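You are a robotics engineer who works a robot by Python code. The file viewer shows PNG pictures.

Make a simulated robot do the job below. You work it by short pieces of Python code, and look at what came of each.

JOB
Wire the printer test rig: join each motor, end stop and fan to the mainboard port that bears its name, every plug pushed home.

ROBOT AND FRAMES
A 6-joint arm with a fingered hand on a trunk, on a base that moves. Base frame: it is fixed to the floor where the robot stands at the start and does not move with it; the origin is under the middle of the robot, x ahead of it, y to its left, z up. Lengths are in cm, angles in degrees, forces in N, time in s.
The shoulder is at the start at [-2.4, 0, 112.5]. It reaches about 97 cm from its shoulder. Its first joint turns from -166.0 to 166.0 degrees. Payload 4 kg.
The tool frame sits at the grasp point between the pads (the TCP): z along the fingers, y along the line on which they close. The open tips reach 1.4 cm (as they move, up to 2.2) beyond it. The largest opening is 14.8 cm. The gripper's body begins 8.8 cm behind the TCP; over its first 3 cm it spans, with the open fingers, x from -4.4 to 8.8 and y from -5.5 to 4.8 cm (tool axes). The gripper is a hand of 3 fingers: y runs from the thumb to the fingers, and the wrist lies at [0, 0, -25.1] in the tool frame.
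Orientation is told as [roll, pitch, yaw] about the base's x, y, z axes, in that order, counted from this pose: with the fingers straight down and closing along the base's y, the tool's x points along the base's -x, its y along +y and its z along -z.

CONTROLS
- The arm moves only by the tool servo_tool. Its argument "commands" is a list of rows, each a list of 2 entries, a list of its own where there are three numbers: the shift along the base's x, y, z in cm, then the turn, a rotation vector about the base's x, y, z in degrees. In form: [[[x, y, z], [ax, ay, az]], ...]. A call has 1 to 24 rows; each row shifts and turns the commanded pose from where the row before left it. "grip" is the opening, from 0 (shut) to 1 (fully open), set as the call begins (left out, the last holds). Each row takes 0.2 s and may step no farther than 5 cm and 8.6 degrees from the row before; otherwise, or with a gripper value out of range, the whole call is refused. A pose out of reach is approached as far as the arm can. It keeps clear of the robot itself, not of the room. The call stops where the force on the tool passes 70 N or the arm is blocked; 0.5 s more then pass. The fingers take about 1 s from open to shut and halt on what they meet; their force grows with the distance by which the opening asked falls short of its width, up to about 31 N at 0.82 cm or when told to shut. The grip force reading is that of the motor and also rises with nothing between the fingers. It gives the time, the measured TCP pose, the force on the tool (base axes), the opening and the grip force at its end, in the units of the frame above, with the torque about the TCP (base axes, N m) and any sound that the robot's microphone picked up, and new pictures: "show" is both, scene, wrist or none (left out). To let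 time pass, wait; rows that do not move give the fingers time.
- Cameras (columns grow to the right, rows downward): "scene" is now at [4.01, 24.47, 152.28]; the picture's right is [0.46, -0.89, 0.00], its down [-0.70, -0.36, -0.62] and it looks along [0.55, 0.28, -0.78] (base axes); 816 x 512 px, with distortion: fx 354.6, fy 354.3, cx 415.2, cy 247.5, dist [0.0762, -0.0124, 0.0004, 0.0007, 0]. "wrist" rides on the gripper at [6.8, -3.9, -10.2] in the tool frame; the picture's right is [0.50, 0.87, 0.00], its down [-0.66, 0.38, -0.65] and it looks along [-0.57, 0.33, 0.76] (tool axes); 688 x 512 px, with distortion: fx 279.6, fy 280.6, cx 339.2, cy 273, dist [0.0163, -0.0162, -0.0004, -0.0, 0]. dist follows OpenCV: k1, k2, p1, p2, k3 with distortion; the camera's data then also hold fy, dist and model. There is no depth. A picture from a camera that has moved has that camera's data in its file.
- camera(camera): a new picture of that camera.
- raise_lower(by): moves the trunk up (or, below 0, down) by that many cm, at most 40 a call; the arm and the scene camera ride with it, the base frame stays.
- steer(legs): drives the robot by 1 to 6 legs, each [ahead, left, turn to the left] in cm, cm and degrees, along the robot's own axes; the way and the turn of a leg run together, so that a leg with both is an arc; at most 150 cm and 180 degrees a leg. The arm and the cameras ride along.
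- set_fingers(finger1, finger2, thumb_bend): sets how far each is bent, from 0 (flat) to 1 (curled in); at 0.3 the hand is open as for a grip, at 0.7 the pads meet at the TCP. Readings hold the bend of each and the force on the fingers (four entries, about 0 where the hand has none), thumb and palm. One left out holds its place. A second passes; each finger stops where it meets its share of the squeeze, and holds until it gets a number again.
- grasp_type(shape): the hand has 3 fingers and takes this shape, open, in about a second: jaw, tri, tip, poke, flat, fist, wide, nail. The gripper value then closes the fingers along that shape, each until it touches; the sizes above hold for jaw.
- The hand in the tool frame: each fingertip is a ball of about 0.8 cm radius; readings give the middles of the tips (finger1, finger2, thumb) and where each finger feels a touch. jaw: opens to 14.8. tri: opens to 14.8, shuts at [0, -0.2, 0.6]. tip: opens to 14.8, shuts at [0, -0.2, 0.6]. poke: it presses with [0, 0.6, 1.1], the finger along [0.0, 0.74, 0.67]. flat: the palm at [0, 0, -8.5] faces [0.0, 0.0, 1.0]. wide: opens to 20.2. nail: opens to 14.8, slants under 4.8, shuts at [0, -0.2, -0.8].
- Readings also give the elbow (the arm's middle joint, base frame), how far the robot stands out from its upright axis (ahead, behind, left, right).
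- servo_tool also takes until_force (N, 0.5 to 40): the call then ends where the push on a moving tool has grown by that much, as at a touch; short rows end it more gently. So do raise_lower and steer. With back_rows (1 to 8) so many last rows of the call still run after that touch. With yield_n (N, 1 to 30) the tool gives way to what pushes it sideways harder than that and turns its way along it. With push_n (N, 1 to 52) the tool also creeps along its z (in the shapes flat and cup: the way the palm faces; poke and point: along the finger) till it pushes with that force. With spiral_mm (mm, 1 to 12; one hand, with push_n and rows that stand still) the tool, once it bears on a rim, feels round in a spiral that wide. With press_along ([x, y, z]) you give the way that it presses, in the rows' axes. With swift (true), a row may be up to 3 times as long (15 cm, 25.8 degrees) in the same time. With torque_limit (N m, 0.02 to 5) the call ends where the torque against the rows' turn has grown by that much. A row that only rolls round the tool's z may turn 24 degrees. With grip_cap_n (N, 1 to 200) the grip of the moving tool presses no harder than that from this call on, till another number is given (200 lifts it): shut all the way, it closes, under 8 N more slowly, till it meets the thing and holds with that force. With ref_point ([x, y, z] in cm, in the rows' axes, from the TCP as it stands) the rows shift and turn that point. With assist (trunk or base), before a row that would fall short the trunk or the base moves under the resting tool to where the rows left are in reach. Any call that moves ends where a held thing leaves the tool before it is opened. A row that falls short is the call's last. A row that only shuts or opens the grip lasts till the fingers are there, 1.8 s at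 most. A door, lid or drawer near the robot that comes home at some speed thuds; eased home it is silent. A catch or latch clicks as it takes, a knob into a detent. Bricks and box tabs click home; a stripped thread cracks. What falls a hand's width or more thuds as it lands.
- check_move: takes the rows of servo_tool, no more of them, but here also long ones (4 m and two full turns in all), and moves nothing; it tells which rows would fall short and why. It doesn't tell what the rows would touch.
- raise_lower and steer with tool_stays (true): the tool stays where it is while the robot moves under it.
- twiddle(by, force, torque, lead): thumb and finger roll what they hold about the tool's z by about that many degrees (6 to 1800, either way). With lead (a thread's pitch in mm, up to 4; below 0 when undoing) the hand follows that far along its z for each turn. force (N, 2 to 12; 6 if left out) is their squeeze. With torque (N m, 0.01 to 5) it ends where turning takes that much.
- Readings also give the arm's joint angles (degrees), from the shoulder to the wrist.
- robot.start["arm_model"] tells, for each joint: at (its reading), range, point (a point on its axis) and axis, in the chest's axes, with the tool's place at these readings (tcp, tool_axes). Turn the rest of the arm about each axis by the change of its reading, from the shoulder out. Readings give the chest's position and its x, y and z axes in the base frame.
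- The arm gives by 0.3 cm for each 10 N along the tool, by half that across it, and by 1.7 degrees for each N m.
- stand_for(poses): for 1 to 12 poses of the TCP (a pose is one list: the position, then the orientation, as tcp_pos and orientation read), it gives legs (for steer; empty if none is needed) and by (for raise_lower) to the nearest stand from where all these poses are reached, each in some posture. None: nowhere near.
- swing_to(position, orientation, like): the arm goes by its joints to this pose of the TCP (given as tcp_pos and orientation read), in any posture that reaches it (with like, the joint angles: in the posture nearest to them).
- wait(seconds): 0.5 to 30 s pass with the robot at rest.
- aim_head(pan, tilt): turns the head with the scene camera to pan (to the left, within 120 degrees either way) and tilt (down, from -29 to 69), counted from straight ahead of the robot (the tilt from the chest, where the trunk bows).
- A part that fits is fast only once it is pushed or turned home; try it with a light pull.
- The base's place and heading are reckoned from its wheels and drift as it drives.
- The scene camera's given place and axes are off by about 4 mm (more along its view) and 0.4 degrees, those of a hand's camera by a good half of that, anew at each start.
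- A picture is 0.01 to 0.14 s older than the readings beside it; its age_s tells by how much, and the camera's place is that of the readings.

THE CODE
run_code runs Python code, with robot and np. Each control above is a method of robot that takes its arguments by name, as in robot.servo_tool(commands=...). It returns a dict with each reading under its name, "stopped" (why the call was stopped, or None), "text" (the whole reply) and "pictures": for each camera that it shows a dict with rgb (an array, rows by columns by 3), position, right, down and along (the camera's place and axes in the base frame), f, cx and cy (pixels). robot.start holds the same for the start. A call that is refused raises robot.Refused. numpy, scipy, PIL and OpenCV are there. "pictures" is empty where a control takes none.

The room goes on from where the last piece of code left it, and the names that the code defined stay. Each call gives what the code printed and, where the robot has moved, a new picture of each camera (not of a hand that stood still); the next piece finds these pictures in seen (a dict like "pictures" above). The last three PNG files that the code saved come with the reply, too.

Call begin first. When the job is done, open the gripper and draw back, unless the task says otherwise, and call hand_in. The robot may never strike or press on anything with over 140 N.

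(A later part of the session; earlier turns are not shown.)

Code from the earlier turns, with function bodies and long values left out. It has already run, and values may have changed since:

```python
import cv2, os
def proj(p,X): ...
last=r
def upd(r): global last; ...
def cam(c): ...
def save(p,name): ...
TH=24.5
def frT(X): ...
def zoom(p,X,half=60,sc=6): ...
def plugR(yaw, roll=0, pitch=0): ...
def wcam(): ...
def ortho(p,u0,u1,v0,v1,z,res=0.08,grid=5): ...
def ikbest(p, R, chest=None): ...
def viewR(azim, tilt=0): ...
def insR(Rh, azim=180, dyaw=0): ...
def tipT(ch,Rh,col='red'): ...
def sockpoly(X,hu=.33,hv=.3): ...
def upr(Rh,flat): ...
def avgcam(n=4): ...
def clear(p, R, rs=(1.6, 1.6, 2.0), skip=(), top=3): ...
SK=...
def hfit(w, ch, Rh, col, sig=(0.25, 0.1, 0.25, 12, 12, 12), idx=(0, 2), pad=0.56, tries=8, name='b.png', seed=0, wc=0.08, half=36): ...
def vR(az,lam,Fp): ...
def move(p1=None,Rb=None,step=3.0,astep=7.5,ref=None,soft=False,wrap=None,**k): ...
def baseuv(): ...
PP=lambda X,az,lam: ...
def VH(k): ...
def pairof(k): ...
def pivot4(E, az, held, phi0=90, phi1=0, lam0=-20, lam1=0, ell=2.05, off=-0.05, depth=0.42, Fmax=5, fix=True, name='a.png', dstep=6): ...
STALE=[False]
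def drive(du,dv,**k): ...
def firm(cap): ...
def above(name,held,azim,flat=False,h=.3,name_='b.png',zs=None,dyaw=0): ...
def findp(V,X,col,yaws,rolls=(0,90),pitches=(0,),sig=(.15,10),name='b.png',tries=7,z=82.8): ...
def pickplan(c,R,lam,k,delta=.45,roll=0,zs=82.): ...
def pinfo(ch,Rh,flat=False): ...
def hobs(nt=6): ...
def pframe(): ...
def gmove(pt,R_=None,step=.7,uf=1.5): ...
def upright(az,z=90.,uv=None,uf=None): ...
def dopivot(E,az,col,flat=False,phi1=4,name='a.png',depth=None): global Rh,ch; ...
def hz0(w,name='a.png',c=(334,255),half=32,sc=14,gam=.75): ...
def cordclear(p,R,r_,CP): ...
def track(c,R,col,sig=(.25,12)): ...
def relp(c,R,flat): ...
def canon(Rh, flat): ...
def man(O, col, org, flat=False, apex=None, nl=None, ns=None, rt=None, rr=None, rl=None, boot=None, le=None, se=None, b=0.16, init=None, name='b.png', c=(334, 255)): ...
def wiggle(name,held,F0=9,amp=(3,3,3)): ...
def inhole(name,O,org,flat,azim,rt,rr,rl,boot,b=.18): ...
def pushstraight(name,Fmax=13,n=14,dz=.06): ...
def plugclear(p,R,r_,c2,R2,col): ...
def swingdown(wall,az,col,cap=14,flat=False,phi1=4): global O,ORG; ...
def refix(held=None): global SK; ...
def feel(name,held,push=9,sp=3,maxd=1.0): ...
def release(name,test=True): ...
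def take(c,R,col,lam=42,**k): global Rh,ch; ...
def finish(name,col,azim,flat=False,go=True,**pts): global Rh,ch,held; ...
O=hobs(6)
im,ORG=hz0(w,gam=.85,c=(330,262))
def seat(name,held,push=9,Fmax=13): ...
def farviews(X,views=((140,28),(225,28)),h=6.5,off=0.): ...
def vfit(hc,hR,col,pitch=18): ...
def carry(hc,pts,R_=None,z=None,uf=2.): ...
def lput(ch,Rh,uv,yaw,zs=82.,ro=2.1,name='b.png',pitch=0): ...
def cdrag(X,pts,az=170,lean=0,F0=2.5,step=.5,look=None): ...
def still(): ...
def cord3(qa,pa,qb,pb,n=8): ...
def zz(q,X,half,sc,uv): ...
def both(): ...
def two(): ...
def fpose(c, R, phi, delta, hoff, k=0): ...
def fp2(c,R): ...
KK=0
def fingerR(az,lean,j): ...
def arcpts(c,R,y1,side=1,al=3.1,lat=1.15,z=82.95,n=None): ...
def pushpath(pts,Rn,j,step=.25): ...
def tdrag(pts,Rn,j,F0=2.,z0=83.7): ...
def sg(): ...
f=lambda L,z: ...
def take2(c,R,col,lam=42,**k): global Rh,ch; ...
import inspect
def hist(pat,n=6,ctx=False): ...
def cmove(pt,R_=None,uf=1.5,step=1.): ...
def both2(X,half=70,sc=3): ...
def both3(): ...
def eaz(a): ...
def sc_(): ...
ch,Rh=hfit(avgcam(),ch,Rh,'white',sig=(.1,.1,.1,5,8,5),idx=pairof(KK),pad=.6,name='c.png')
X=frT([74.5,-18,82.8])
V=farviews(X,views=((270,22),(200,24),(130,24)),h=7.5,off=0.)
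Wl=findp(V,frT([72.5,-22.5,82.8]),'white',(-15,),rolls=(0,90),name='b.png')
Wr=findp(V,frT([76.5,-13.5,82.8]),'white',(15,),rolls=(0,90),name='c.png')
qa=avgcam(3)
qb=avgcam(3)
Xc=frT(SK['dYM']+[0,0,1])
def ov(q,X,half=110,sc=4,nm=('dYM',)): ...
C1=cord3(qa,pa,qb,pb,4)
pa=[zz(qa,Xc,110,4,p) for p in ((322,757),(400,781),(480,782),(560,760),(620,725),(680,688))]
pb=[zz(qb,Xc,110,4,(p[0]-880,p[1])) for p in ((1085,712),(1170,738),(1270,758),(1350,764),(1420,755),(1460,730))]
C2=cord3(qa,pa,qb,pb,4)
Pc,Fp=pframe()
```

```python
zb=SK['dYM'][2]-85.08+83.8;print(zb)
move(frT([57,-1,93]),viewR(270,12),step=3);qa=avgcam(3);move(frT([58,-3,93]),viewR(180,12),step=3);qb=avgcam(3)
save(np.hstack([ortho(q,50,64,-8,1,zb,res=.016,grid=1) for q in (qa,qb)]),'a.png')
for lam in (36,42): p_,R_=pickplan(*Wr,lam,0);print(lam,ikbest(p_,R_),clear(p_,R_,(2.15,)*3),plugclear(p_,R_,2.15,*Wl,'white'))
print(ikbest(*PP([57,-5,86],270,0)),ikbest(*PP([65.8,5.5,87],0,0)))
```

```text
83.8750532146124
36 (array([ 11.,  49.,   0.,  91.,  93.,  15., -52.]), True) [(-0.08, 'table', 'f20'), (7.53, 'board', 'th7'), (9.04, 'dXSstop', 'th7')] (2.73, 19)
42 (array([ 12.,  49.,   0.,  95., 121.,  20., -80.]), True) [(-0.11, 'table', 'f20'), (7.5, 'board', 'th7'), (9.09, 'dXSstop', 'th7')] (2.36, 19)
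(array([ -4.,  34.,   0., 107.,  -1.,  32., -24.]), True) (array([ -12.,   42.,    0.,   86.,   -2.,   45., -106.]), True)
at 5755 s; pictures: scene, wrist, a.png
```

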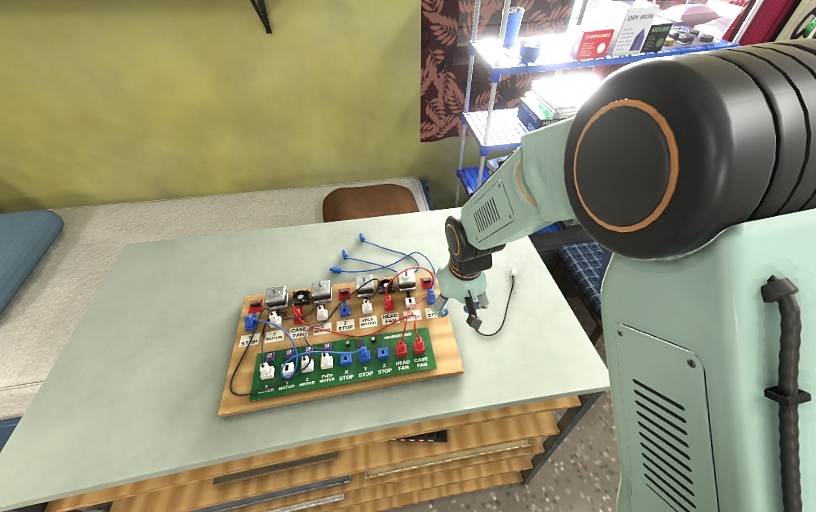

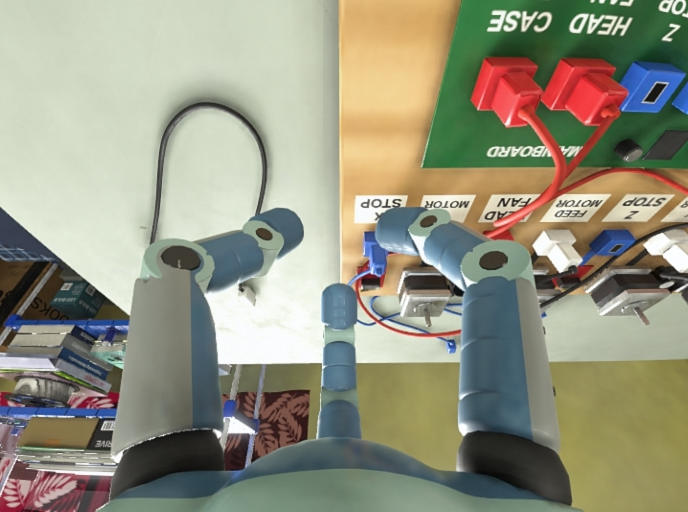

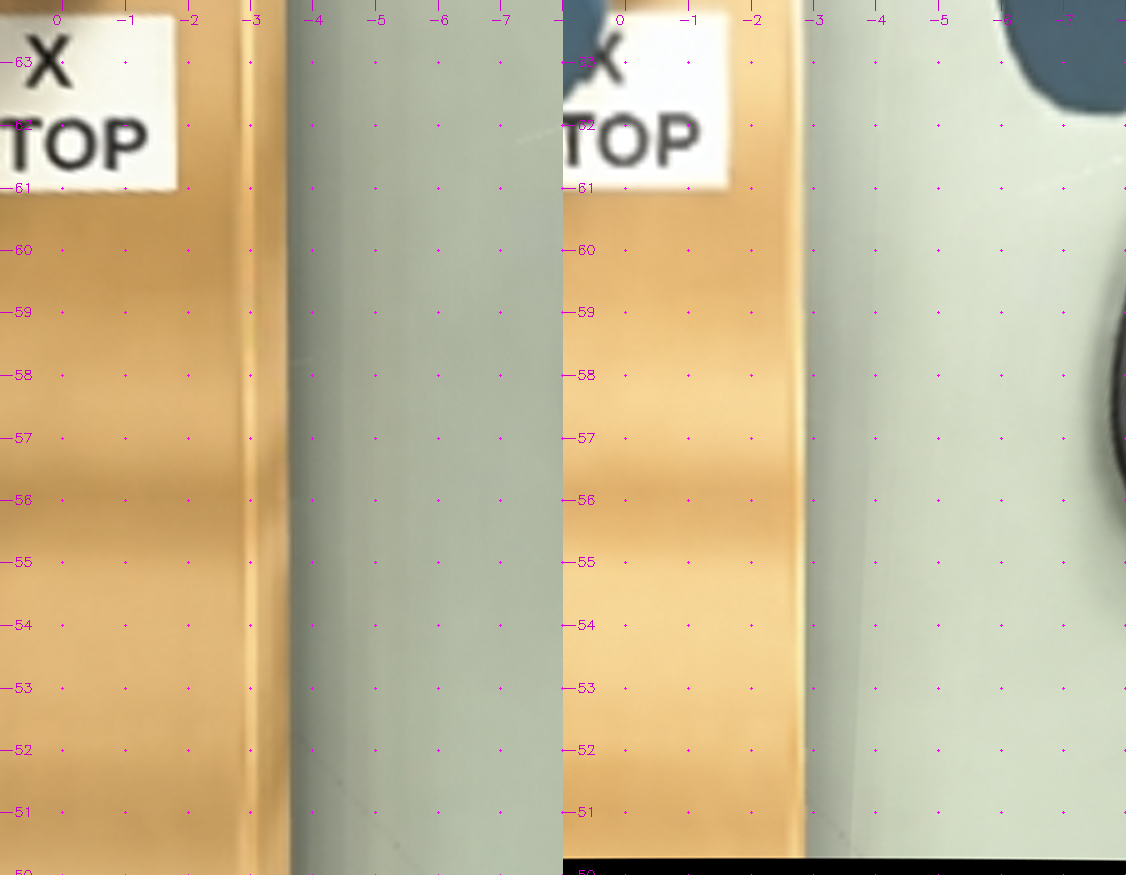

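```python
EDGE=np.array([57,-2.95,83.85])-SK['dXS'];move(frT([62,-8,98]),viewR(180,12),step=3)
drive(-3,15);print(baseuv())
move(frT([62,6,96]),viewR(170,15),step=3);refix();print(SK['dYM'].round(2),STALE)
move(frT([70,-10,96]),viewR(170,20),step=3)
X=frT([76.7,-14.4,82.8]);V=farviews(X,views=((150,28),(215,28)),h=6.5,off=1.)
Wr=findp(V,X,'white',(13,),rolls=(0,))
for lam in (36,42): p_,R_=pickplan(*Wr,lam,0);print(lam,ikbest(p_,R_),clear(p_,R_,(2.15,)*3))
print(ikbest(*PP([57,-5,86],270,0)),ikbest(*PP([65.8,5.5,87],0,0)))
```

```text
base [7.23 8.13] 25.1 None
[7.23 8.13]
[65.74  5.53 85.09] [False]
efit [(-83, [76.72, -14.35, 82.69], [13.0, -1.0, -1.0]), (-82, [76.71, -14.36, 82.69], [13.0, -1.0, -1.0]), (-82, [76.71, -14.35, 82.7], [13.0, -1.0, -1.0])]
36 (array([ 25.,  58.,   0.,  71.,  60.,  27., -27.]), True) [(-0.08, 'table', 'f20'), (7.46, 'board', 'th7'), (8.98, 'dXSstop', 'th7')]
42 (array([ 26.,  57.,   0.,  75.,  81.,  27., -48.]), True) [(-0.11, 'table', 'f20'), (7.42, 'board', 'th7'), (9.03, 'dXSstop', 'th7')]
(array([ 13.,  38.,   0.,  98.,   3.,  37., -45.]), True) (array([   3.,   44.,    0.,   82.,    1.,   47., -123.]), True)
at 5765 s; pictures: scene, wrist, b.png
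```

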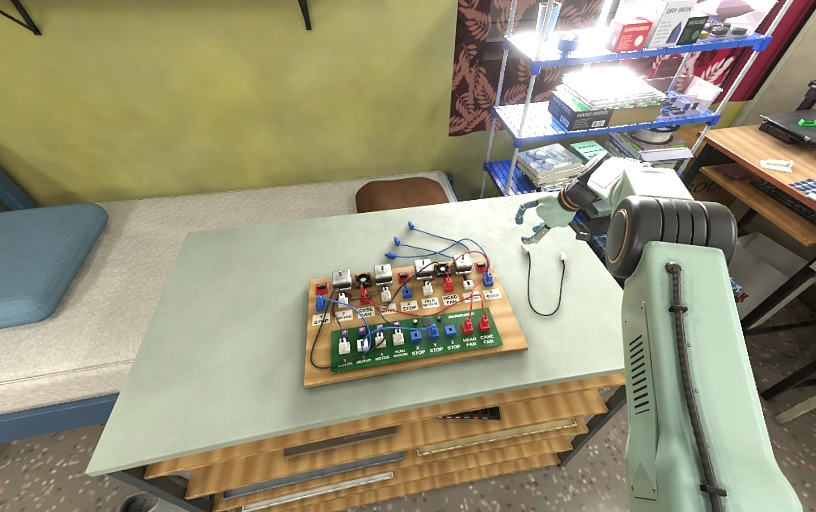

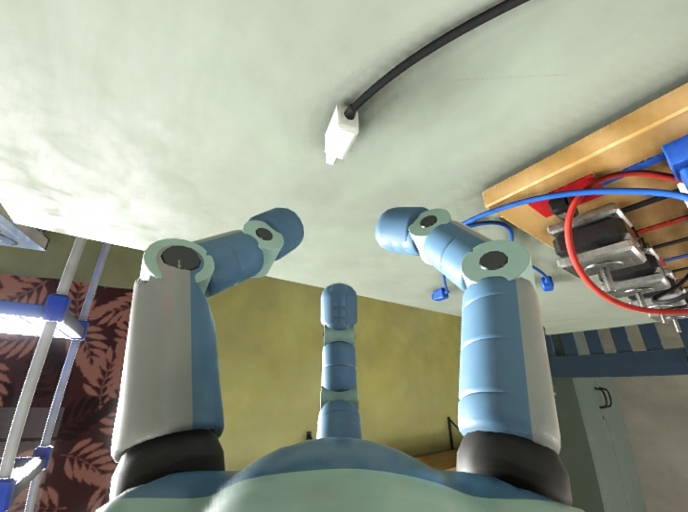

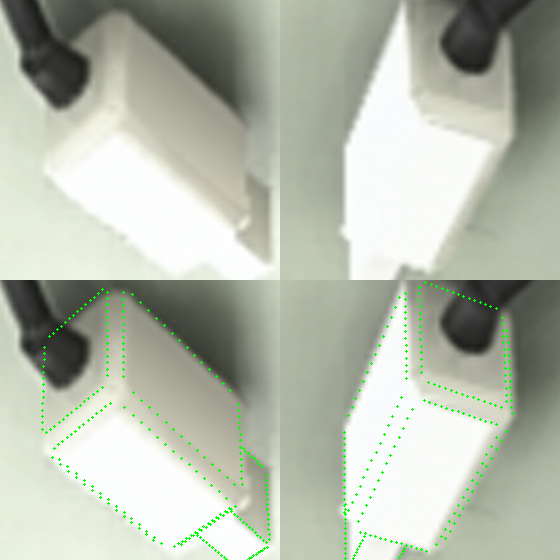

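```python
hist("'white',lam",4)
c,R=Wr;take(c,plugR(TH+13),'white',lam=40,hz=1.0,zs=81.93)
```

```text
(495, "R=plugR(TH-99);take(c,R,'white',lam=40)")
(601, "c,R=Wr;take(c,plugR(TH+13),'white',lam=40,hz=1.0,zs=81.93)")
(601, 'hist("\'white\',lam",4)')
clear [(0.18, 'table', 'f20'), (7.57, 'board', 'th7'), (9.09, 'dXSstop', 'th7')]
recen [ 0.1  -0.18] 2.1 -44.8
height 1.11 tips [[1.37, 0.06, 0.55], [-0.66, 1.39, 0.5], [-0.76, -1.35, 0.56]] touch [None, [-0.73, 0.65, 0.47], [-0.98, -0.94, 1.1]] ff [0.1, 0.6, 2.0] gf 0.7 F [-0.3  0.5  1.8]
tips [[1.17, -0.07, 0.39], [-0.64, 1.17, 0.42], [-0.72, -1.22, 0.61]] touch [[0.65, -0.04, 0.87], [-0.68, 0.65, 0.49], [-0.77, -0.67, 0.54]] ff [2.1, 3.4, 3.0] gf 5.2 F [0.1 0.2 0.9]
tips [[1.17, -0.07, 0.39], [-0.77, 1.07, 0.51], [-0.78, -1.31, 0.52]] touch [[0.59, -0.12, 1.03], [-0.71, 0.5, 0.53], [-0.72, -0.75, 0.52]] ff [0.8, 3.8, 3.7] gf 5.4 F [-0.3 -0.5 -0.2]
-10.6 {'c': [-0.4, -0.05, 1.12], 'phi': 41.5, 'yaw': 2.9, 'roll': 2.1}
-9.3 {'c': [-0.42, -0.05, 1.1], 'phi': 42.2, 'yaw': 2.3, 'roll': 0.4}
-8.3 {'c': [-0.48, -0.13, 1.02], 'phi': 42.1, 'yaw': -1.1, 'roll': 3.5}
pinch in plug [[-0.64, -1.15, 0.17], [-0.76, 1.22, 0.07]]
[ 0.7   0.12 41.44]
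at 5786 s; pictures: scene, wrist, a.png, b.png
```

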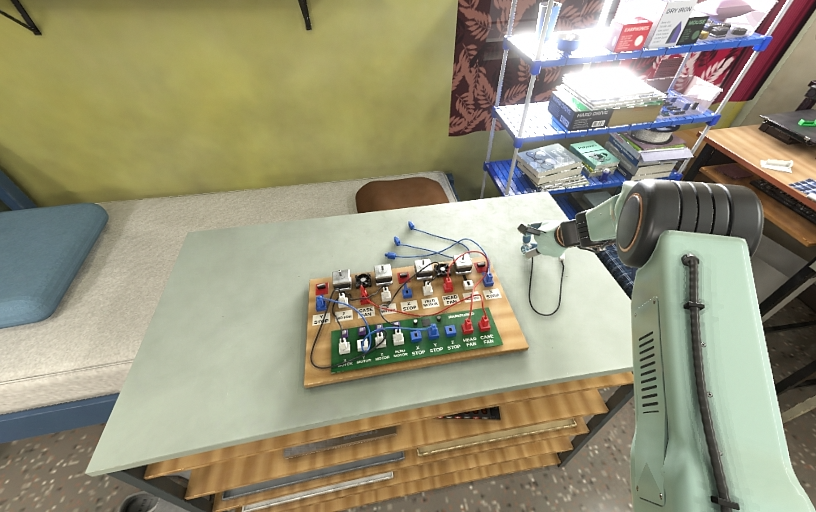

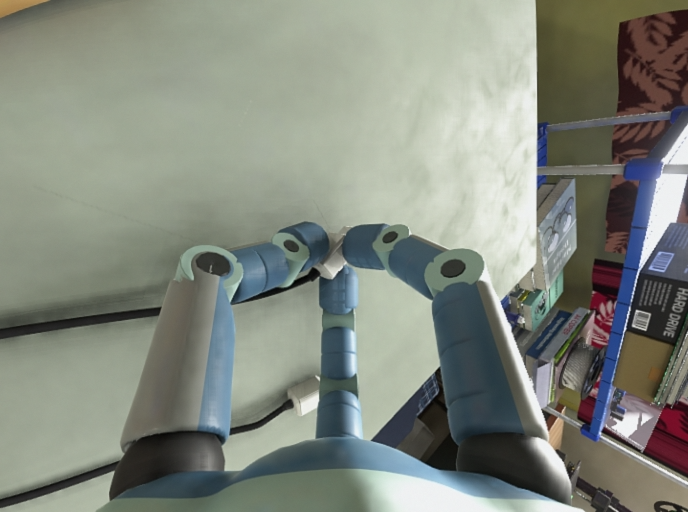

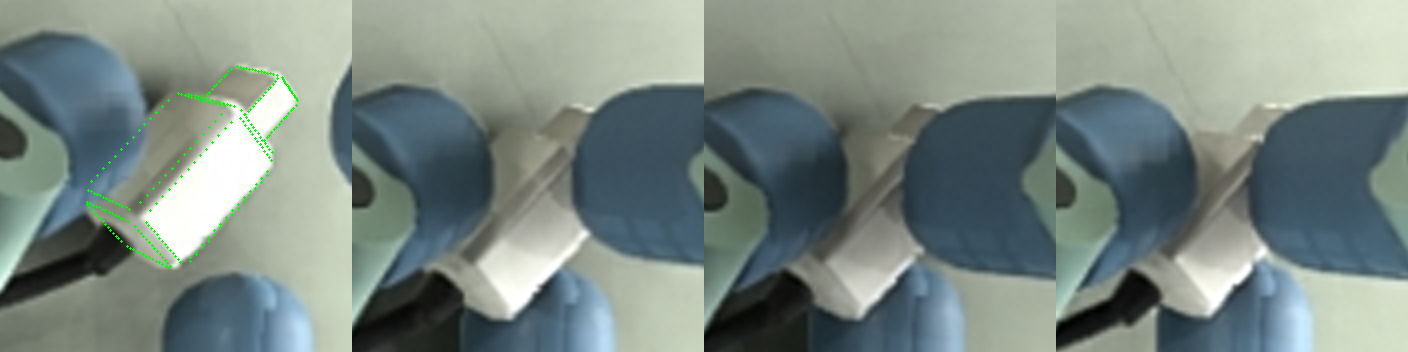

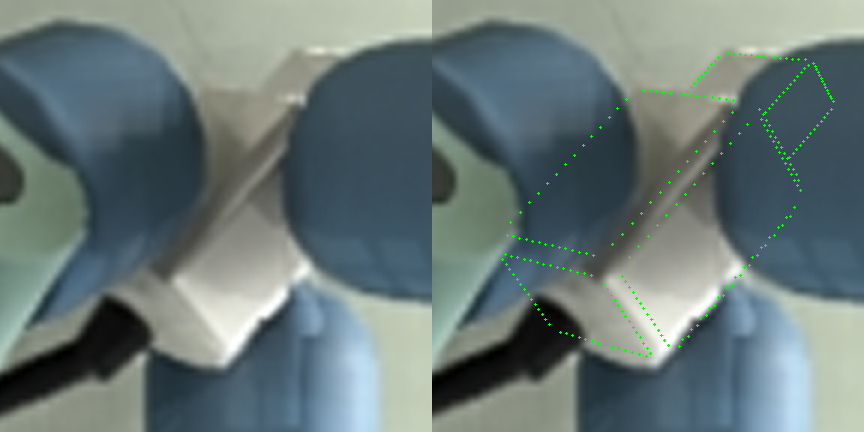

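```python
Pc,Fp=pframe();g=[]
def sc_(x0=430,x1=670,y0=170,y1=400): s=cam('scene');g.append(cv2.resize(s['rgb'][y0:y1,x0:x1],None,fx=2,fy=2,interpolation=cv2.INTER_CUBIC))
upright(215,92,(72,-11),uf=2.);still();sc_()
upright(245,93,(63,-8),uf=2.);still();sc_()
upright(270,90,(56,-6),uf=2.);still();sc_()
save(np.hstack(g),'a.png')
ch,Rh=hfit(avgcam(),ch,Rh,'white',sig=(.15,.15,.15,8,8,8),idx=pairof(KK),pad=.6);print(np.round(pinfo(ch,Rh),2))
```

```text
[ 72.4 -10.9  92.4] [-0.1  0.1 -0.4] [1.2, 6.0, 0.0, 0.0, 6.4, 0.0] [16. 60.  0. 41.  3. 72.  8.]
[63.8 -7.2 93.4] [ 0.2 -0.2 -0. ] [0.7, 6.1, 0.0, 0.0, 6.0, 0.0] [ 16.  42.   0.  75.   3.  58. -21.]
[55.7 -5.5 90.4] [0.2 0.  0.1] [0.7, 6.1, 0.0, 0.1, 5.8, 0.0] [ 16.  32.   0. 101.   4.  38. -50.]
-11.8 {'c': [-0.44, -0.05, 1.01], 'phi': 37.0, 'yaw': -0.1, 'roll': -3.6}
-11.2 {'c': [-0.5, -0.06, 1.15], 'phi': 38.2, 'yaw': 2.2, 'roll': -0.7}
-11.1 {'c': [-0.48, -0.05, 1.1], 'phi': 38.7, 'yaw': 0.6, 'roll': -1.6}
pinch in plug [[-0.58, -1.17, -0.0], [-0.61, 1.2, 0.19]]
[ 0.6   0.09 37.02]
at 5802 s; pictures: scene, wrist, a.png, b.png
```

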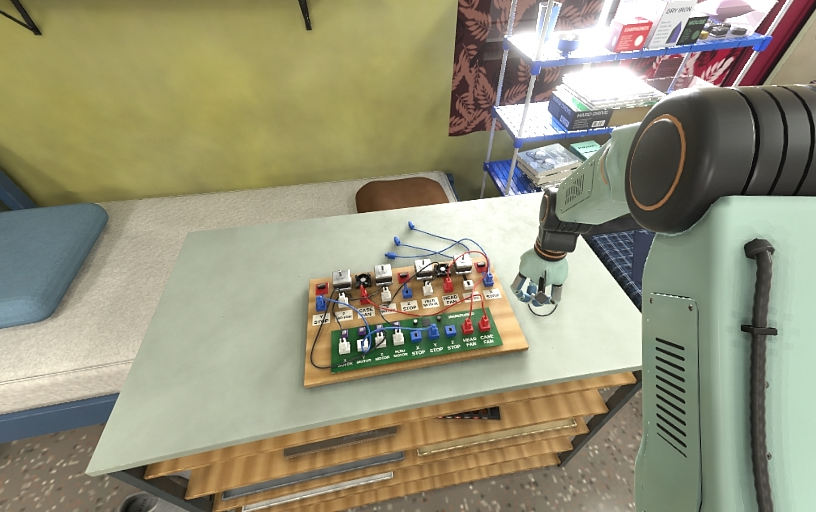

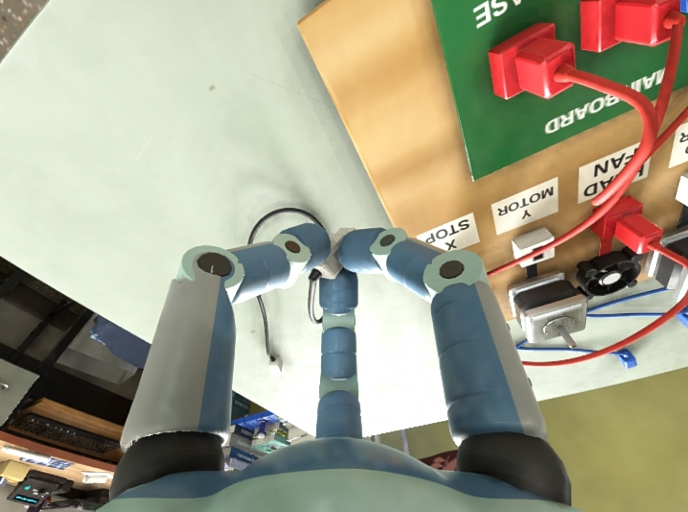

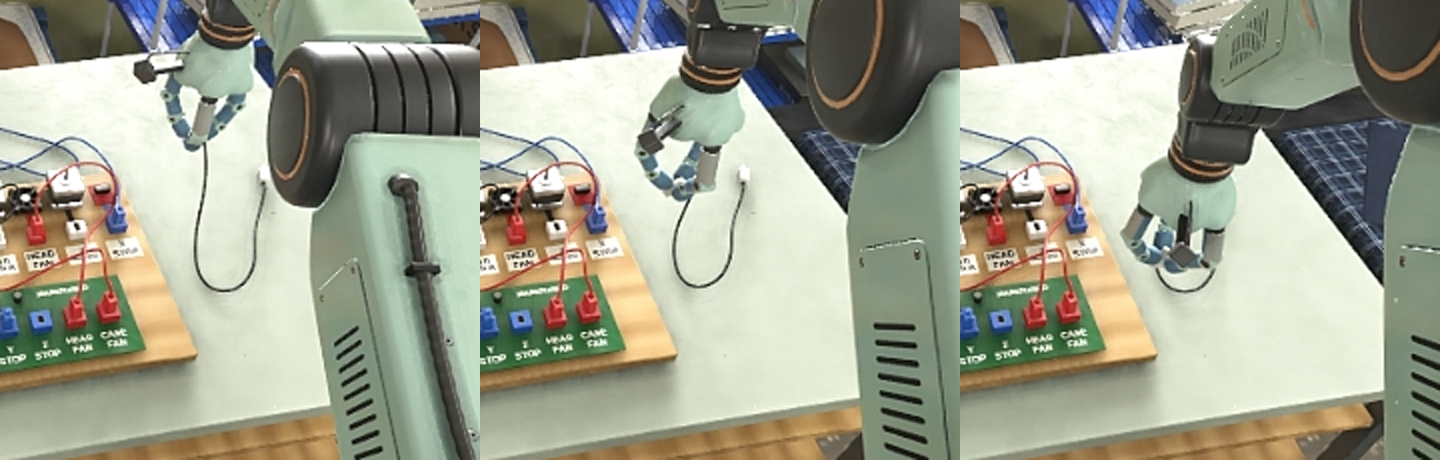

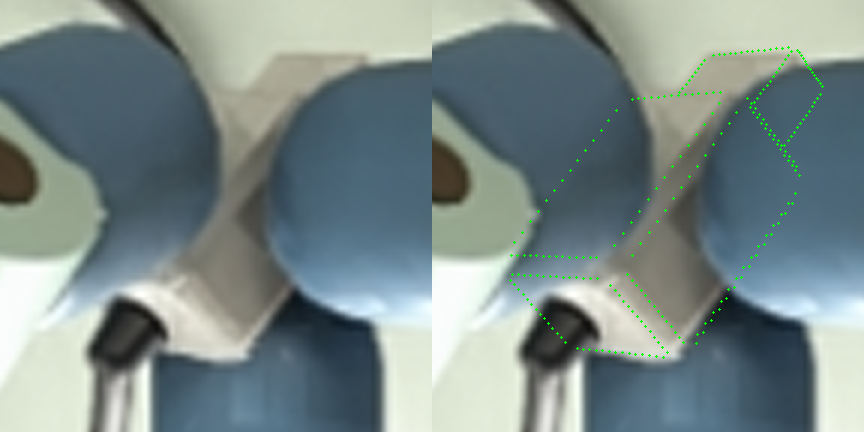

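```python
def swingdownE(E,az,col,cap=13,phi1=4,depth=.55):
    global O,ORG
    dopivot(E,az,col,flat=False,phi1=phi1,name='c.png',depth=depth)
    firm(cap);O=hobs(10);_,ORG=hz0(O['w'],gam=.85,c=(333,257));print((O['TT']@VH(0)).round(2).tolist(),(O['TP']@VH(0)).round(2).tolist(),O['FF'].round(1))
swingdownE(lambda:SK['dXS']+EDGE+[-3,0,0],270,'white',cap=13)
```

```text
delta,hoff,phi 0.6 0.09 37
wall at 1.67 nominal 1.86 height 1.26 1.12
[(1.6, -0.1, 6.4, 0.1), (1.6, 0.5, 6.2, 0.4), (1.3, -0.6, 6.0, 0.2), (1.3, 0.1, 5.8, 0.1), (-0.0, -0.1, 5.4, 0.7)]
tips [[0.51, -0.08, 0.03], [-0.54, 1.0, 0.49], [-0.57, -0.93, 0.44]] touch [[-0.13, -0.09, 0.21], [-0.6, 0.52, 0.44], [-0.6, -0.54, 0.53]] ff [1.3, 4.7, 4.9] gf 7.0 F [-1.1 -0.2 -0.9]
7.2 {'c': [-0.62, 0.09, 0.87], 'phi': 19.2, 'yaw': 7.7, 'roll': -5.9}
8.5 {'c': [-0.37, 0.17, 0.96], 'phi': 17.3, 'yaw': 8.4, 'roll': -2.0}
9.3 {'c': [-0.62, 0.15, 1.1], 'phi': 16.7, 'yaw': 9.8, 'roll': -5.4}
pinch in plug [[-0.21, -0.97, 0.1], [-0.53, 0.93, 0.29]]
tips [[0.35, -0.04, 0.12], [-0.65, 0.95, 0.54], [-0.57, -0.93, 0.44]] touch [[-0.25, -0.07, 0.23], [-0.6, 0.56, 0.5], [-0.54, -0.65, 0.46]] ff [3.7, 6.4, 6.4] gf 8.7 F [-0.1  0.   0. ]
[[-0.3, -0.09, 0.2], [-0.6, 0.58, 0.49], [-0.58, -0.62, 0.5]] [[0.35, -0.04, 0.12], [-0.65, 0.95, 0.54], [-0.57, -0.93, 0.44]] [3.7 6.3 6.4]
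at 5824 s; pictures: scene, wrist, c.png, b.png, a.png
```

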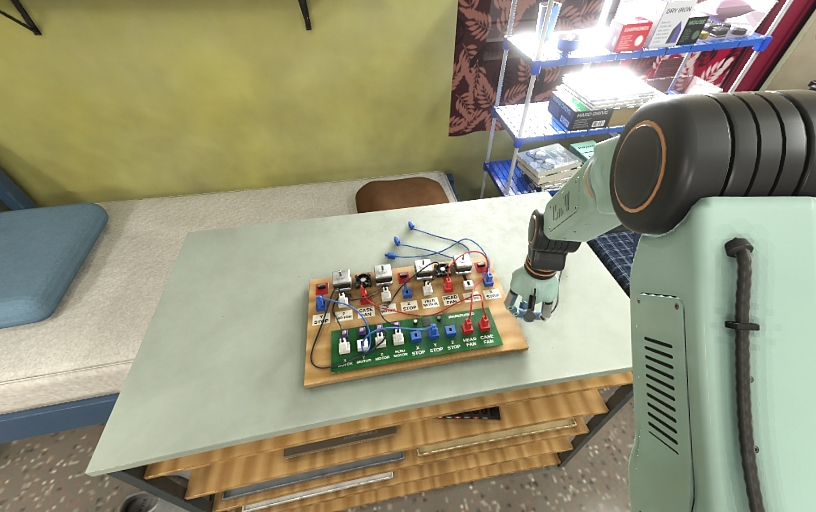

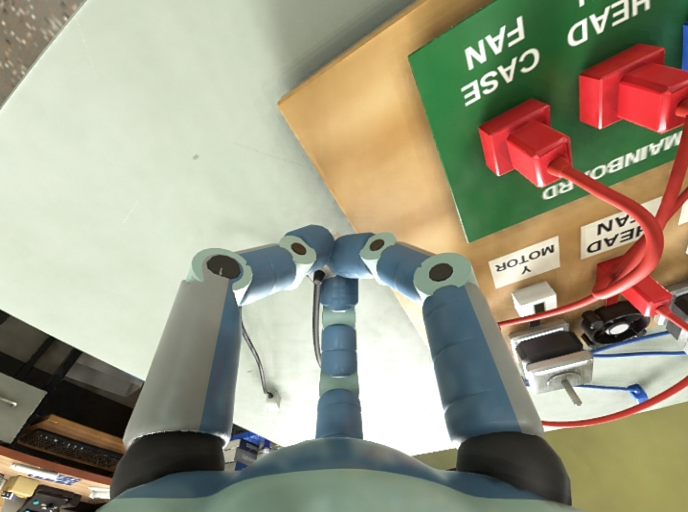

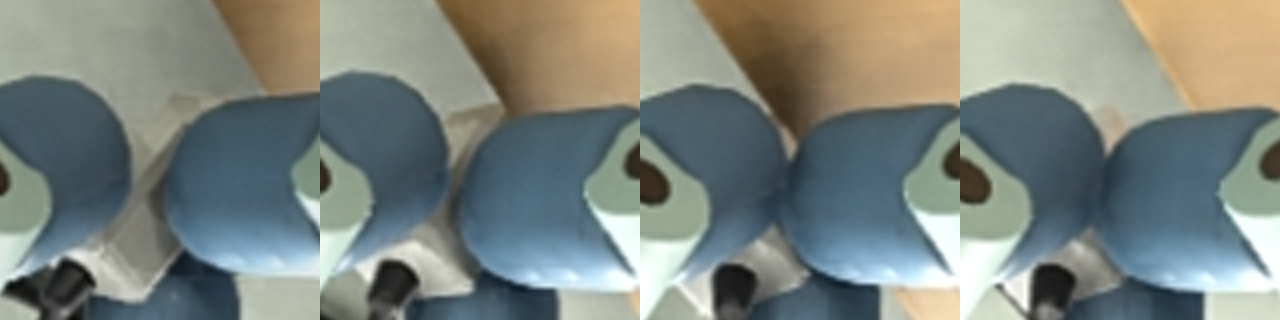

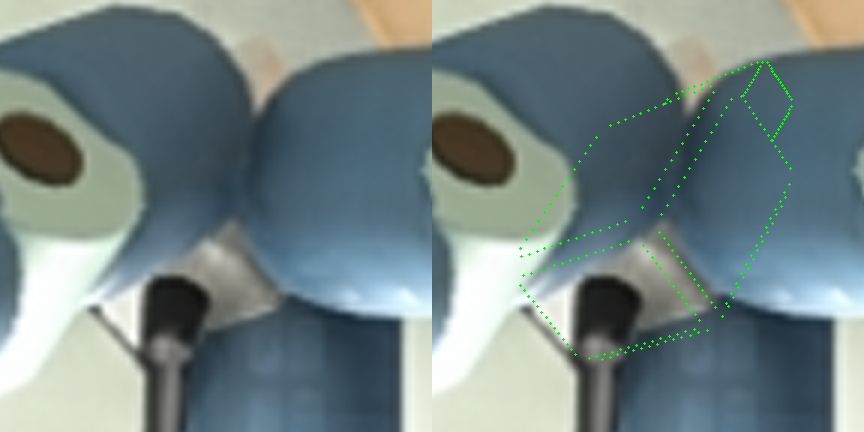

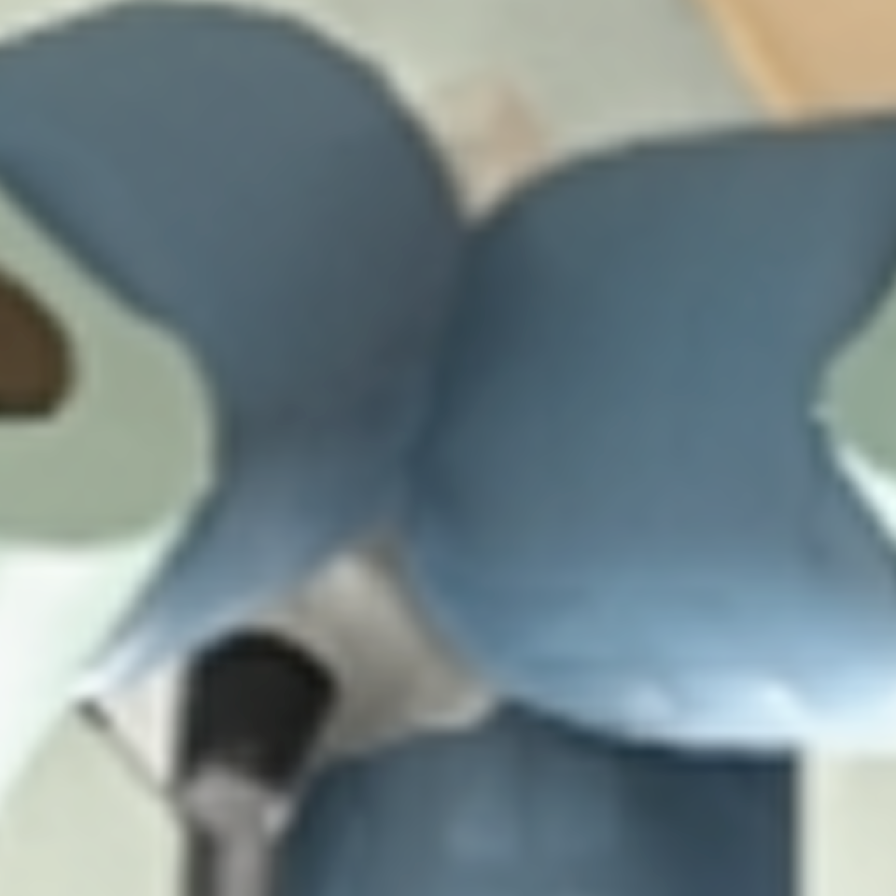

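```python
ch,Rh=man(O,'white',ORG,False,c=(333,257),name='c.png',apex=(497,78),nl=(440,98),ns=(548,138),rt=(355,568),rr=(478,700),rl=(95,700),boot=(258,680),le=(345,745),se=(140,745))
held=(ch,Rh,'white');Ri=insR(upr(Rh,False),180);pf=frT(SK['dYM']-[0,0,.8])-Ri@tipT(ch,Rh,'white')
print(clear(pf,Ri,(.4,1.1,1.1),skip=('dYM',),top=3),clear(pf,Ri,(1.8,1.8,1.8),skip=('dYM',),top=3),ikbest(pf,Ri),np.round(pinfo(ch,Rh),2))
```

```text
14.1 {'c': [-0.9, 0.05, 1.13], 'phi': 10.7, 'yaw': -0.3, 'roll': -6.1} tip [-0.55  0.04  2.95] T [[-0.8, 0.06, 0.77], [-0.57, -0.57, 0.35], [-0.56, 0.62, 0.5]] sd [0.03 0.02 0.04 0.75 0.73 1.96] [-0.5, -0.8, -1.5, -1.7, 0.8, 0.5, -2.6, -2.4, 1.1, 0.5, 0.1, 0.1, 2.1, 0.0, -0.8, 0.5, -0.7, -0.3, 0.0, 0.5, -0.3, -0.2, -0.7]
[(1.33, 'dXSplug', 'th3'), (1.48, 'dHFplug', 'f23'), (1.68, 'board', 'f10')] [(0.82, 'dXSplug', 'th3'), (1.03, 'dHFplug', 'f23'), (1.42, 'board', 'f10')] (array([   3.,   40.,    0.,   93.,   -0.,   29., -116.]), True) [ 0.57  0.4  10.65]
at 5824 s; pictures: c.png
```

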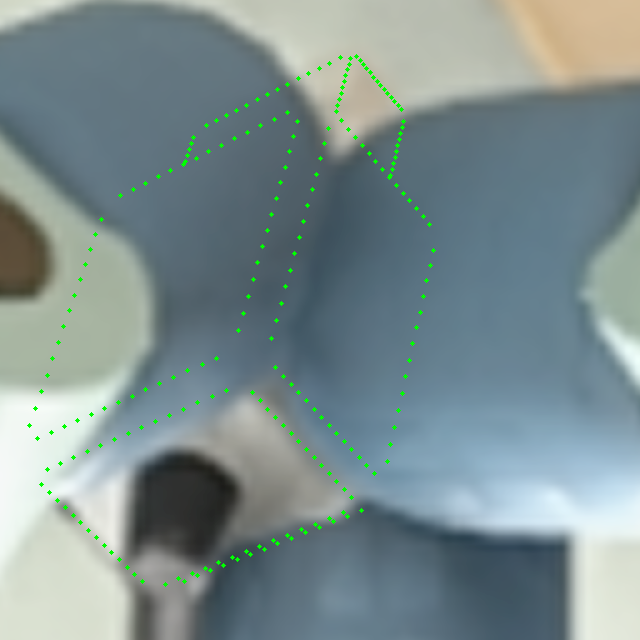

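```python
K=tipT(ch,Rh,'white');g=[]
gmove([55,-5,93],step=1.);sc_()
gmove([60,1,94],Ri,step=1.);sc_()
gmove([63.2,5.5,93],Ri,step=1.);sc_()
save(np.hstack(g),'a.png');still()
```

```text
[55, -5, 93] True [ 0.1  0.  -0. ] []
[60, 1, 94] True [-0.3  0.3 -0.2] []
[63.2, 5.5, 93] True [ 0.   0.3 -0. ] []
[62.1  5.4 95.8] [-0.1 -0.3 -0.1] [4.1, 6.2, 0.0, 0.0, 6.4, 0.1] [   3.   28.    0.   98.    0.   36. -117.]
at 5837 s; pictures: scene, wrist, a.png
```

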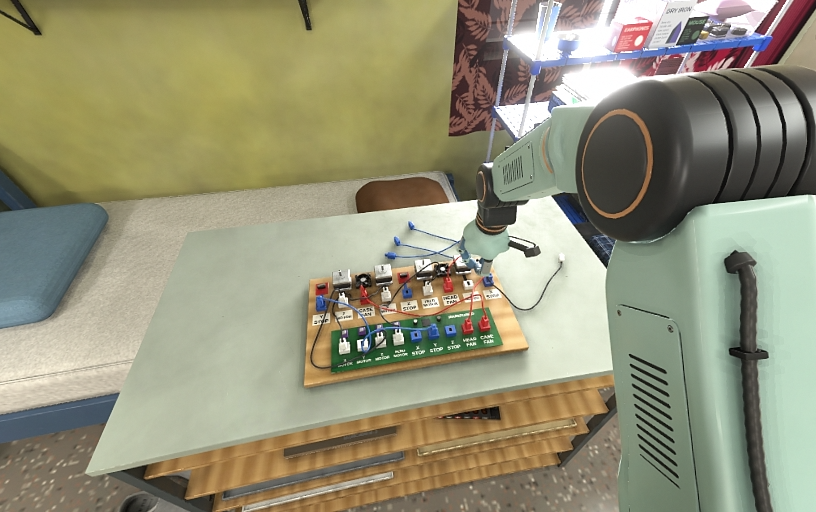

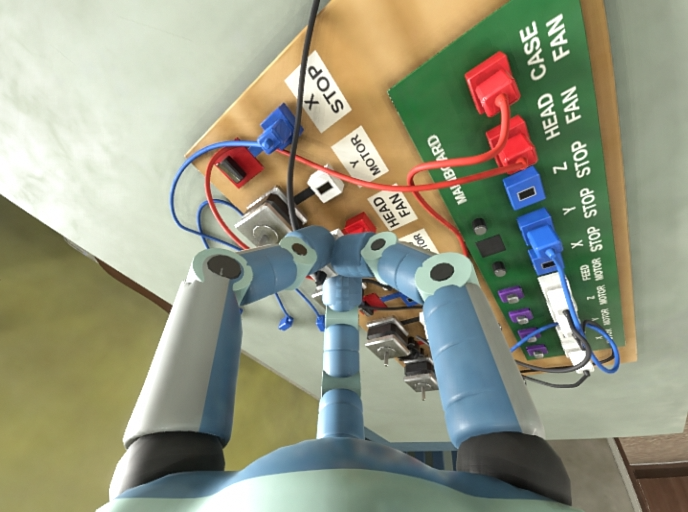

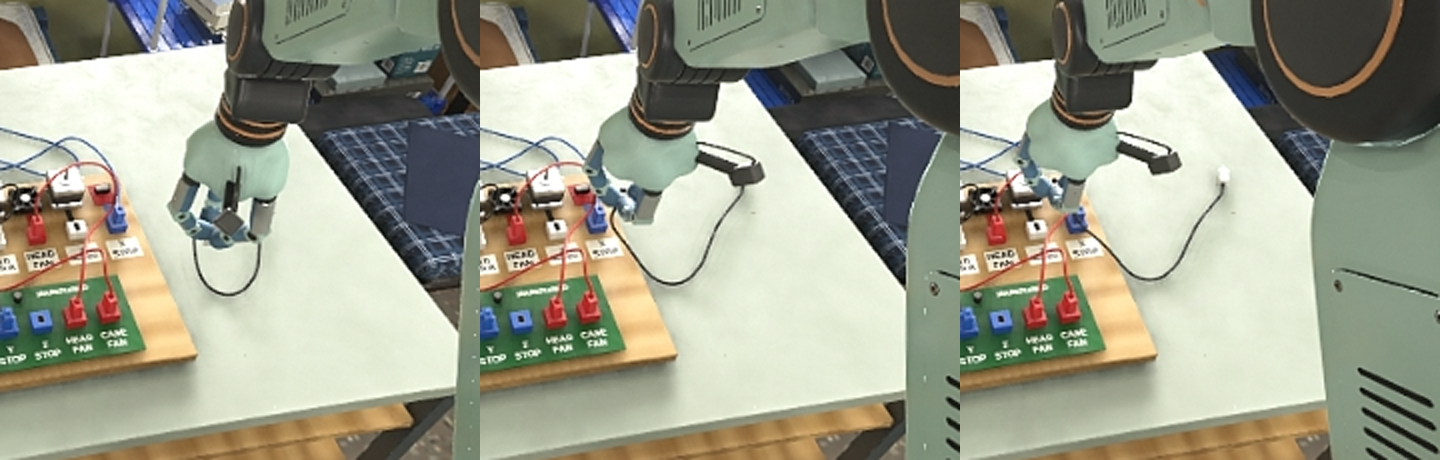

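```python
g=[];Xg=frT(SK['dYM']+[0,0,2.])
def both4(): w=wcam();g.append(np.vstack([zoom(w,Xg,100,2)[0],zoom(cam('scene'),Xg,40,5)[0]]))
gmove([63.6,5.6,90.3],Ri,step=.7);both4()
gmove([64.3,5.6,88.3],Ri,step=.5);both4()
gmove([65.7,5.55,88.0],Ri,step=.4);both4()
save(np.hstack(g),'a.png');still()
```

```text
[63.6, 5.6, 90.3] True [ 0.1 -0.4 -0.2] []
[64.3, 5.6, 88.3] True [-0.1  0.2  0.1] []
[65.7, 5.55, 88.0] True [-0.2 -0.1  0.1] []
[64.6  5.8 90.8] [-0.1  0.1 -0. ] [4.1, 6.2, 0.1, 0.0, 6.3, 0.0] [   2.   36.    0.   93.   -0.   33. -116.]
at 5844 s; pictures: scene, wrist, a.png
```

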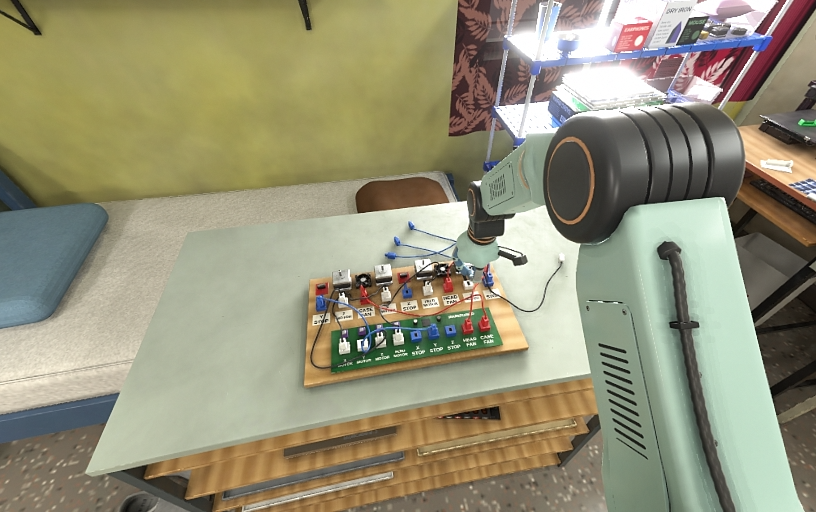

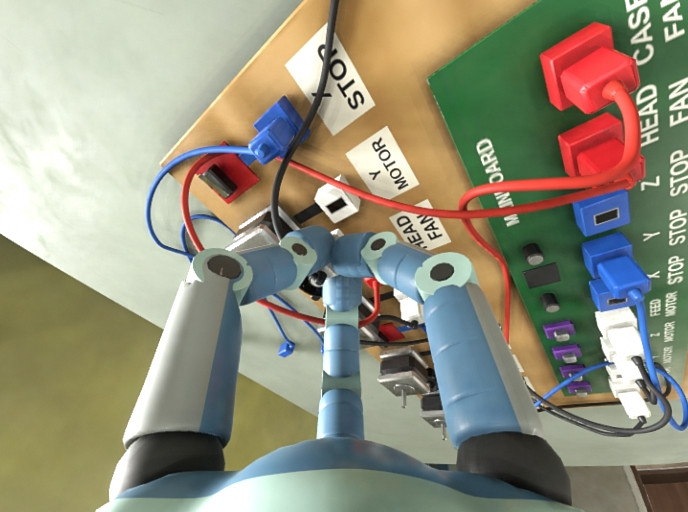

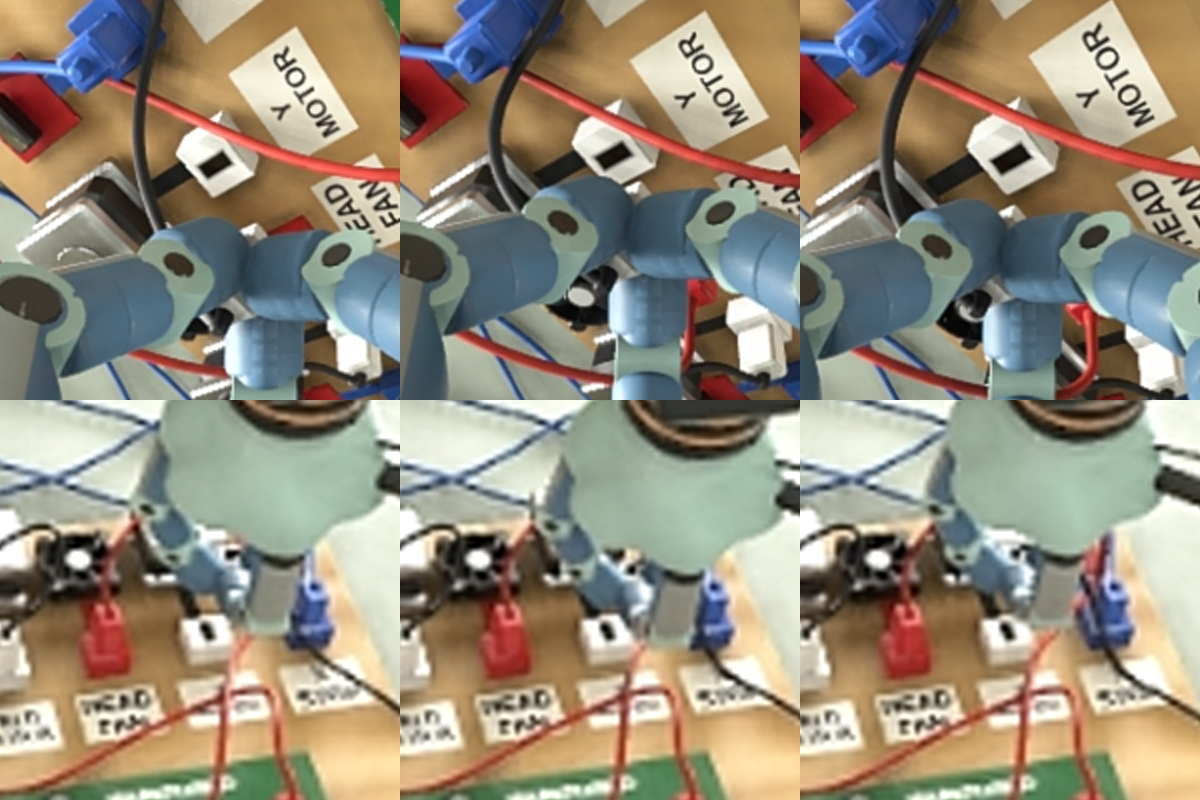

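```python
w=above('dYM',held,180);still()
```

```text
no board fix
no board fix
no board fix
tip-hole [-0.09 -0.08 -0.27] tilt [-0. -0.] twist -0.1 F [ 0.  -0.1 -0.2]
[64.8  4.8 88.2] [ 0. -0. -0.] [4.3, 6.2, 0.1, 0.0, 6.4, 0.1] [   4.   39.    0.   93.    0.   30. -117.]
at 5850 s; pictures: scene, wrist, b.png
```

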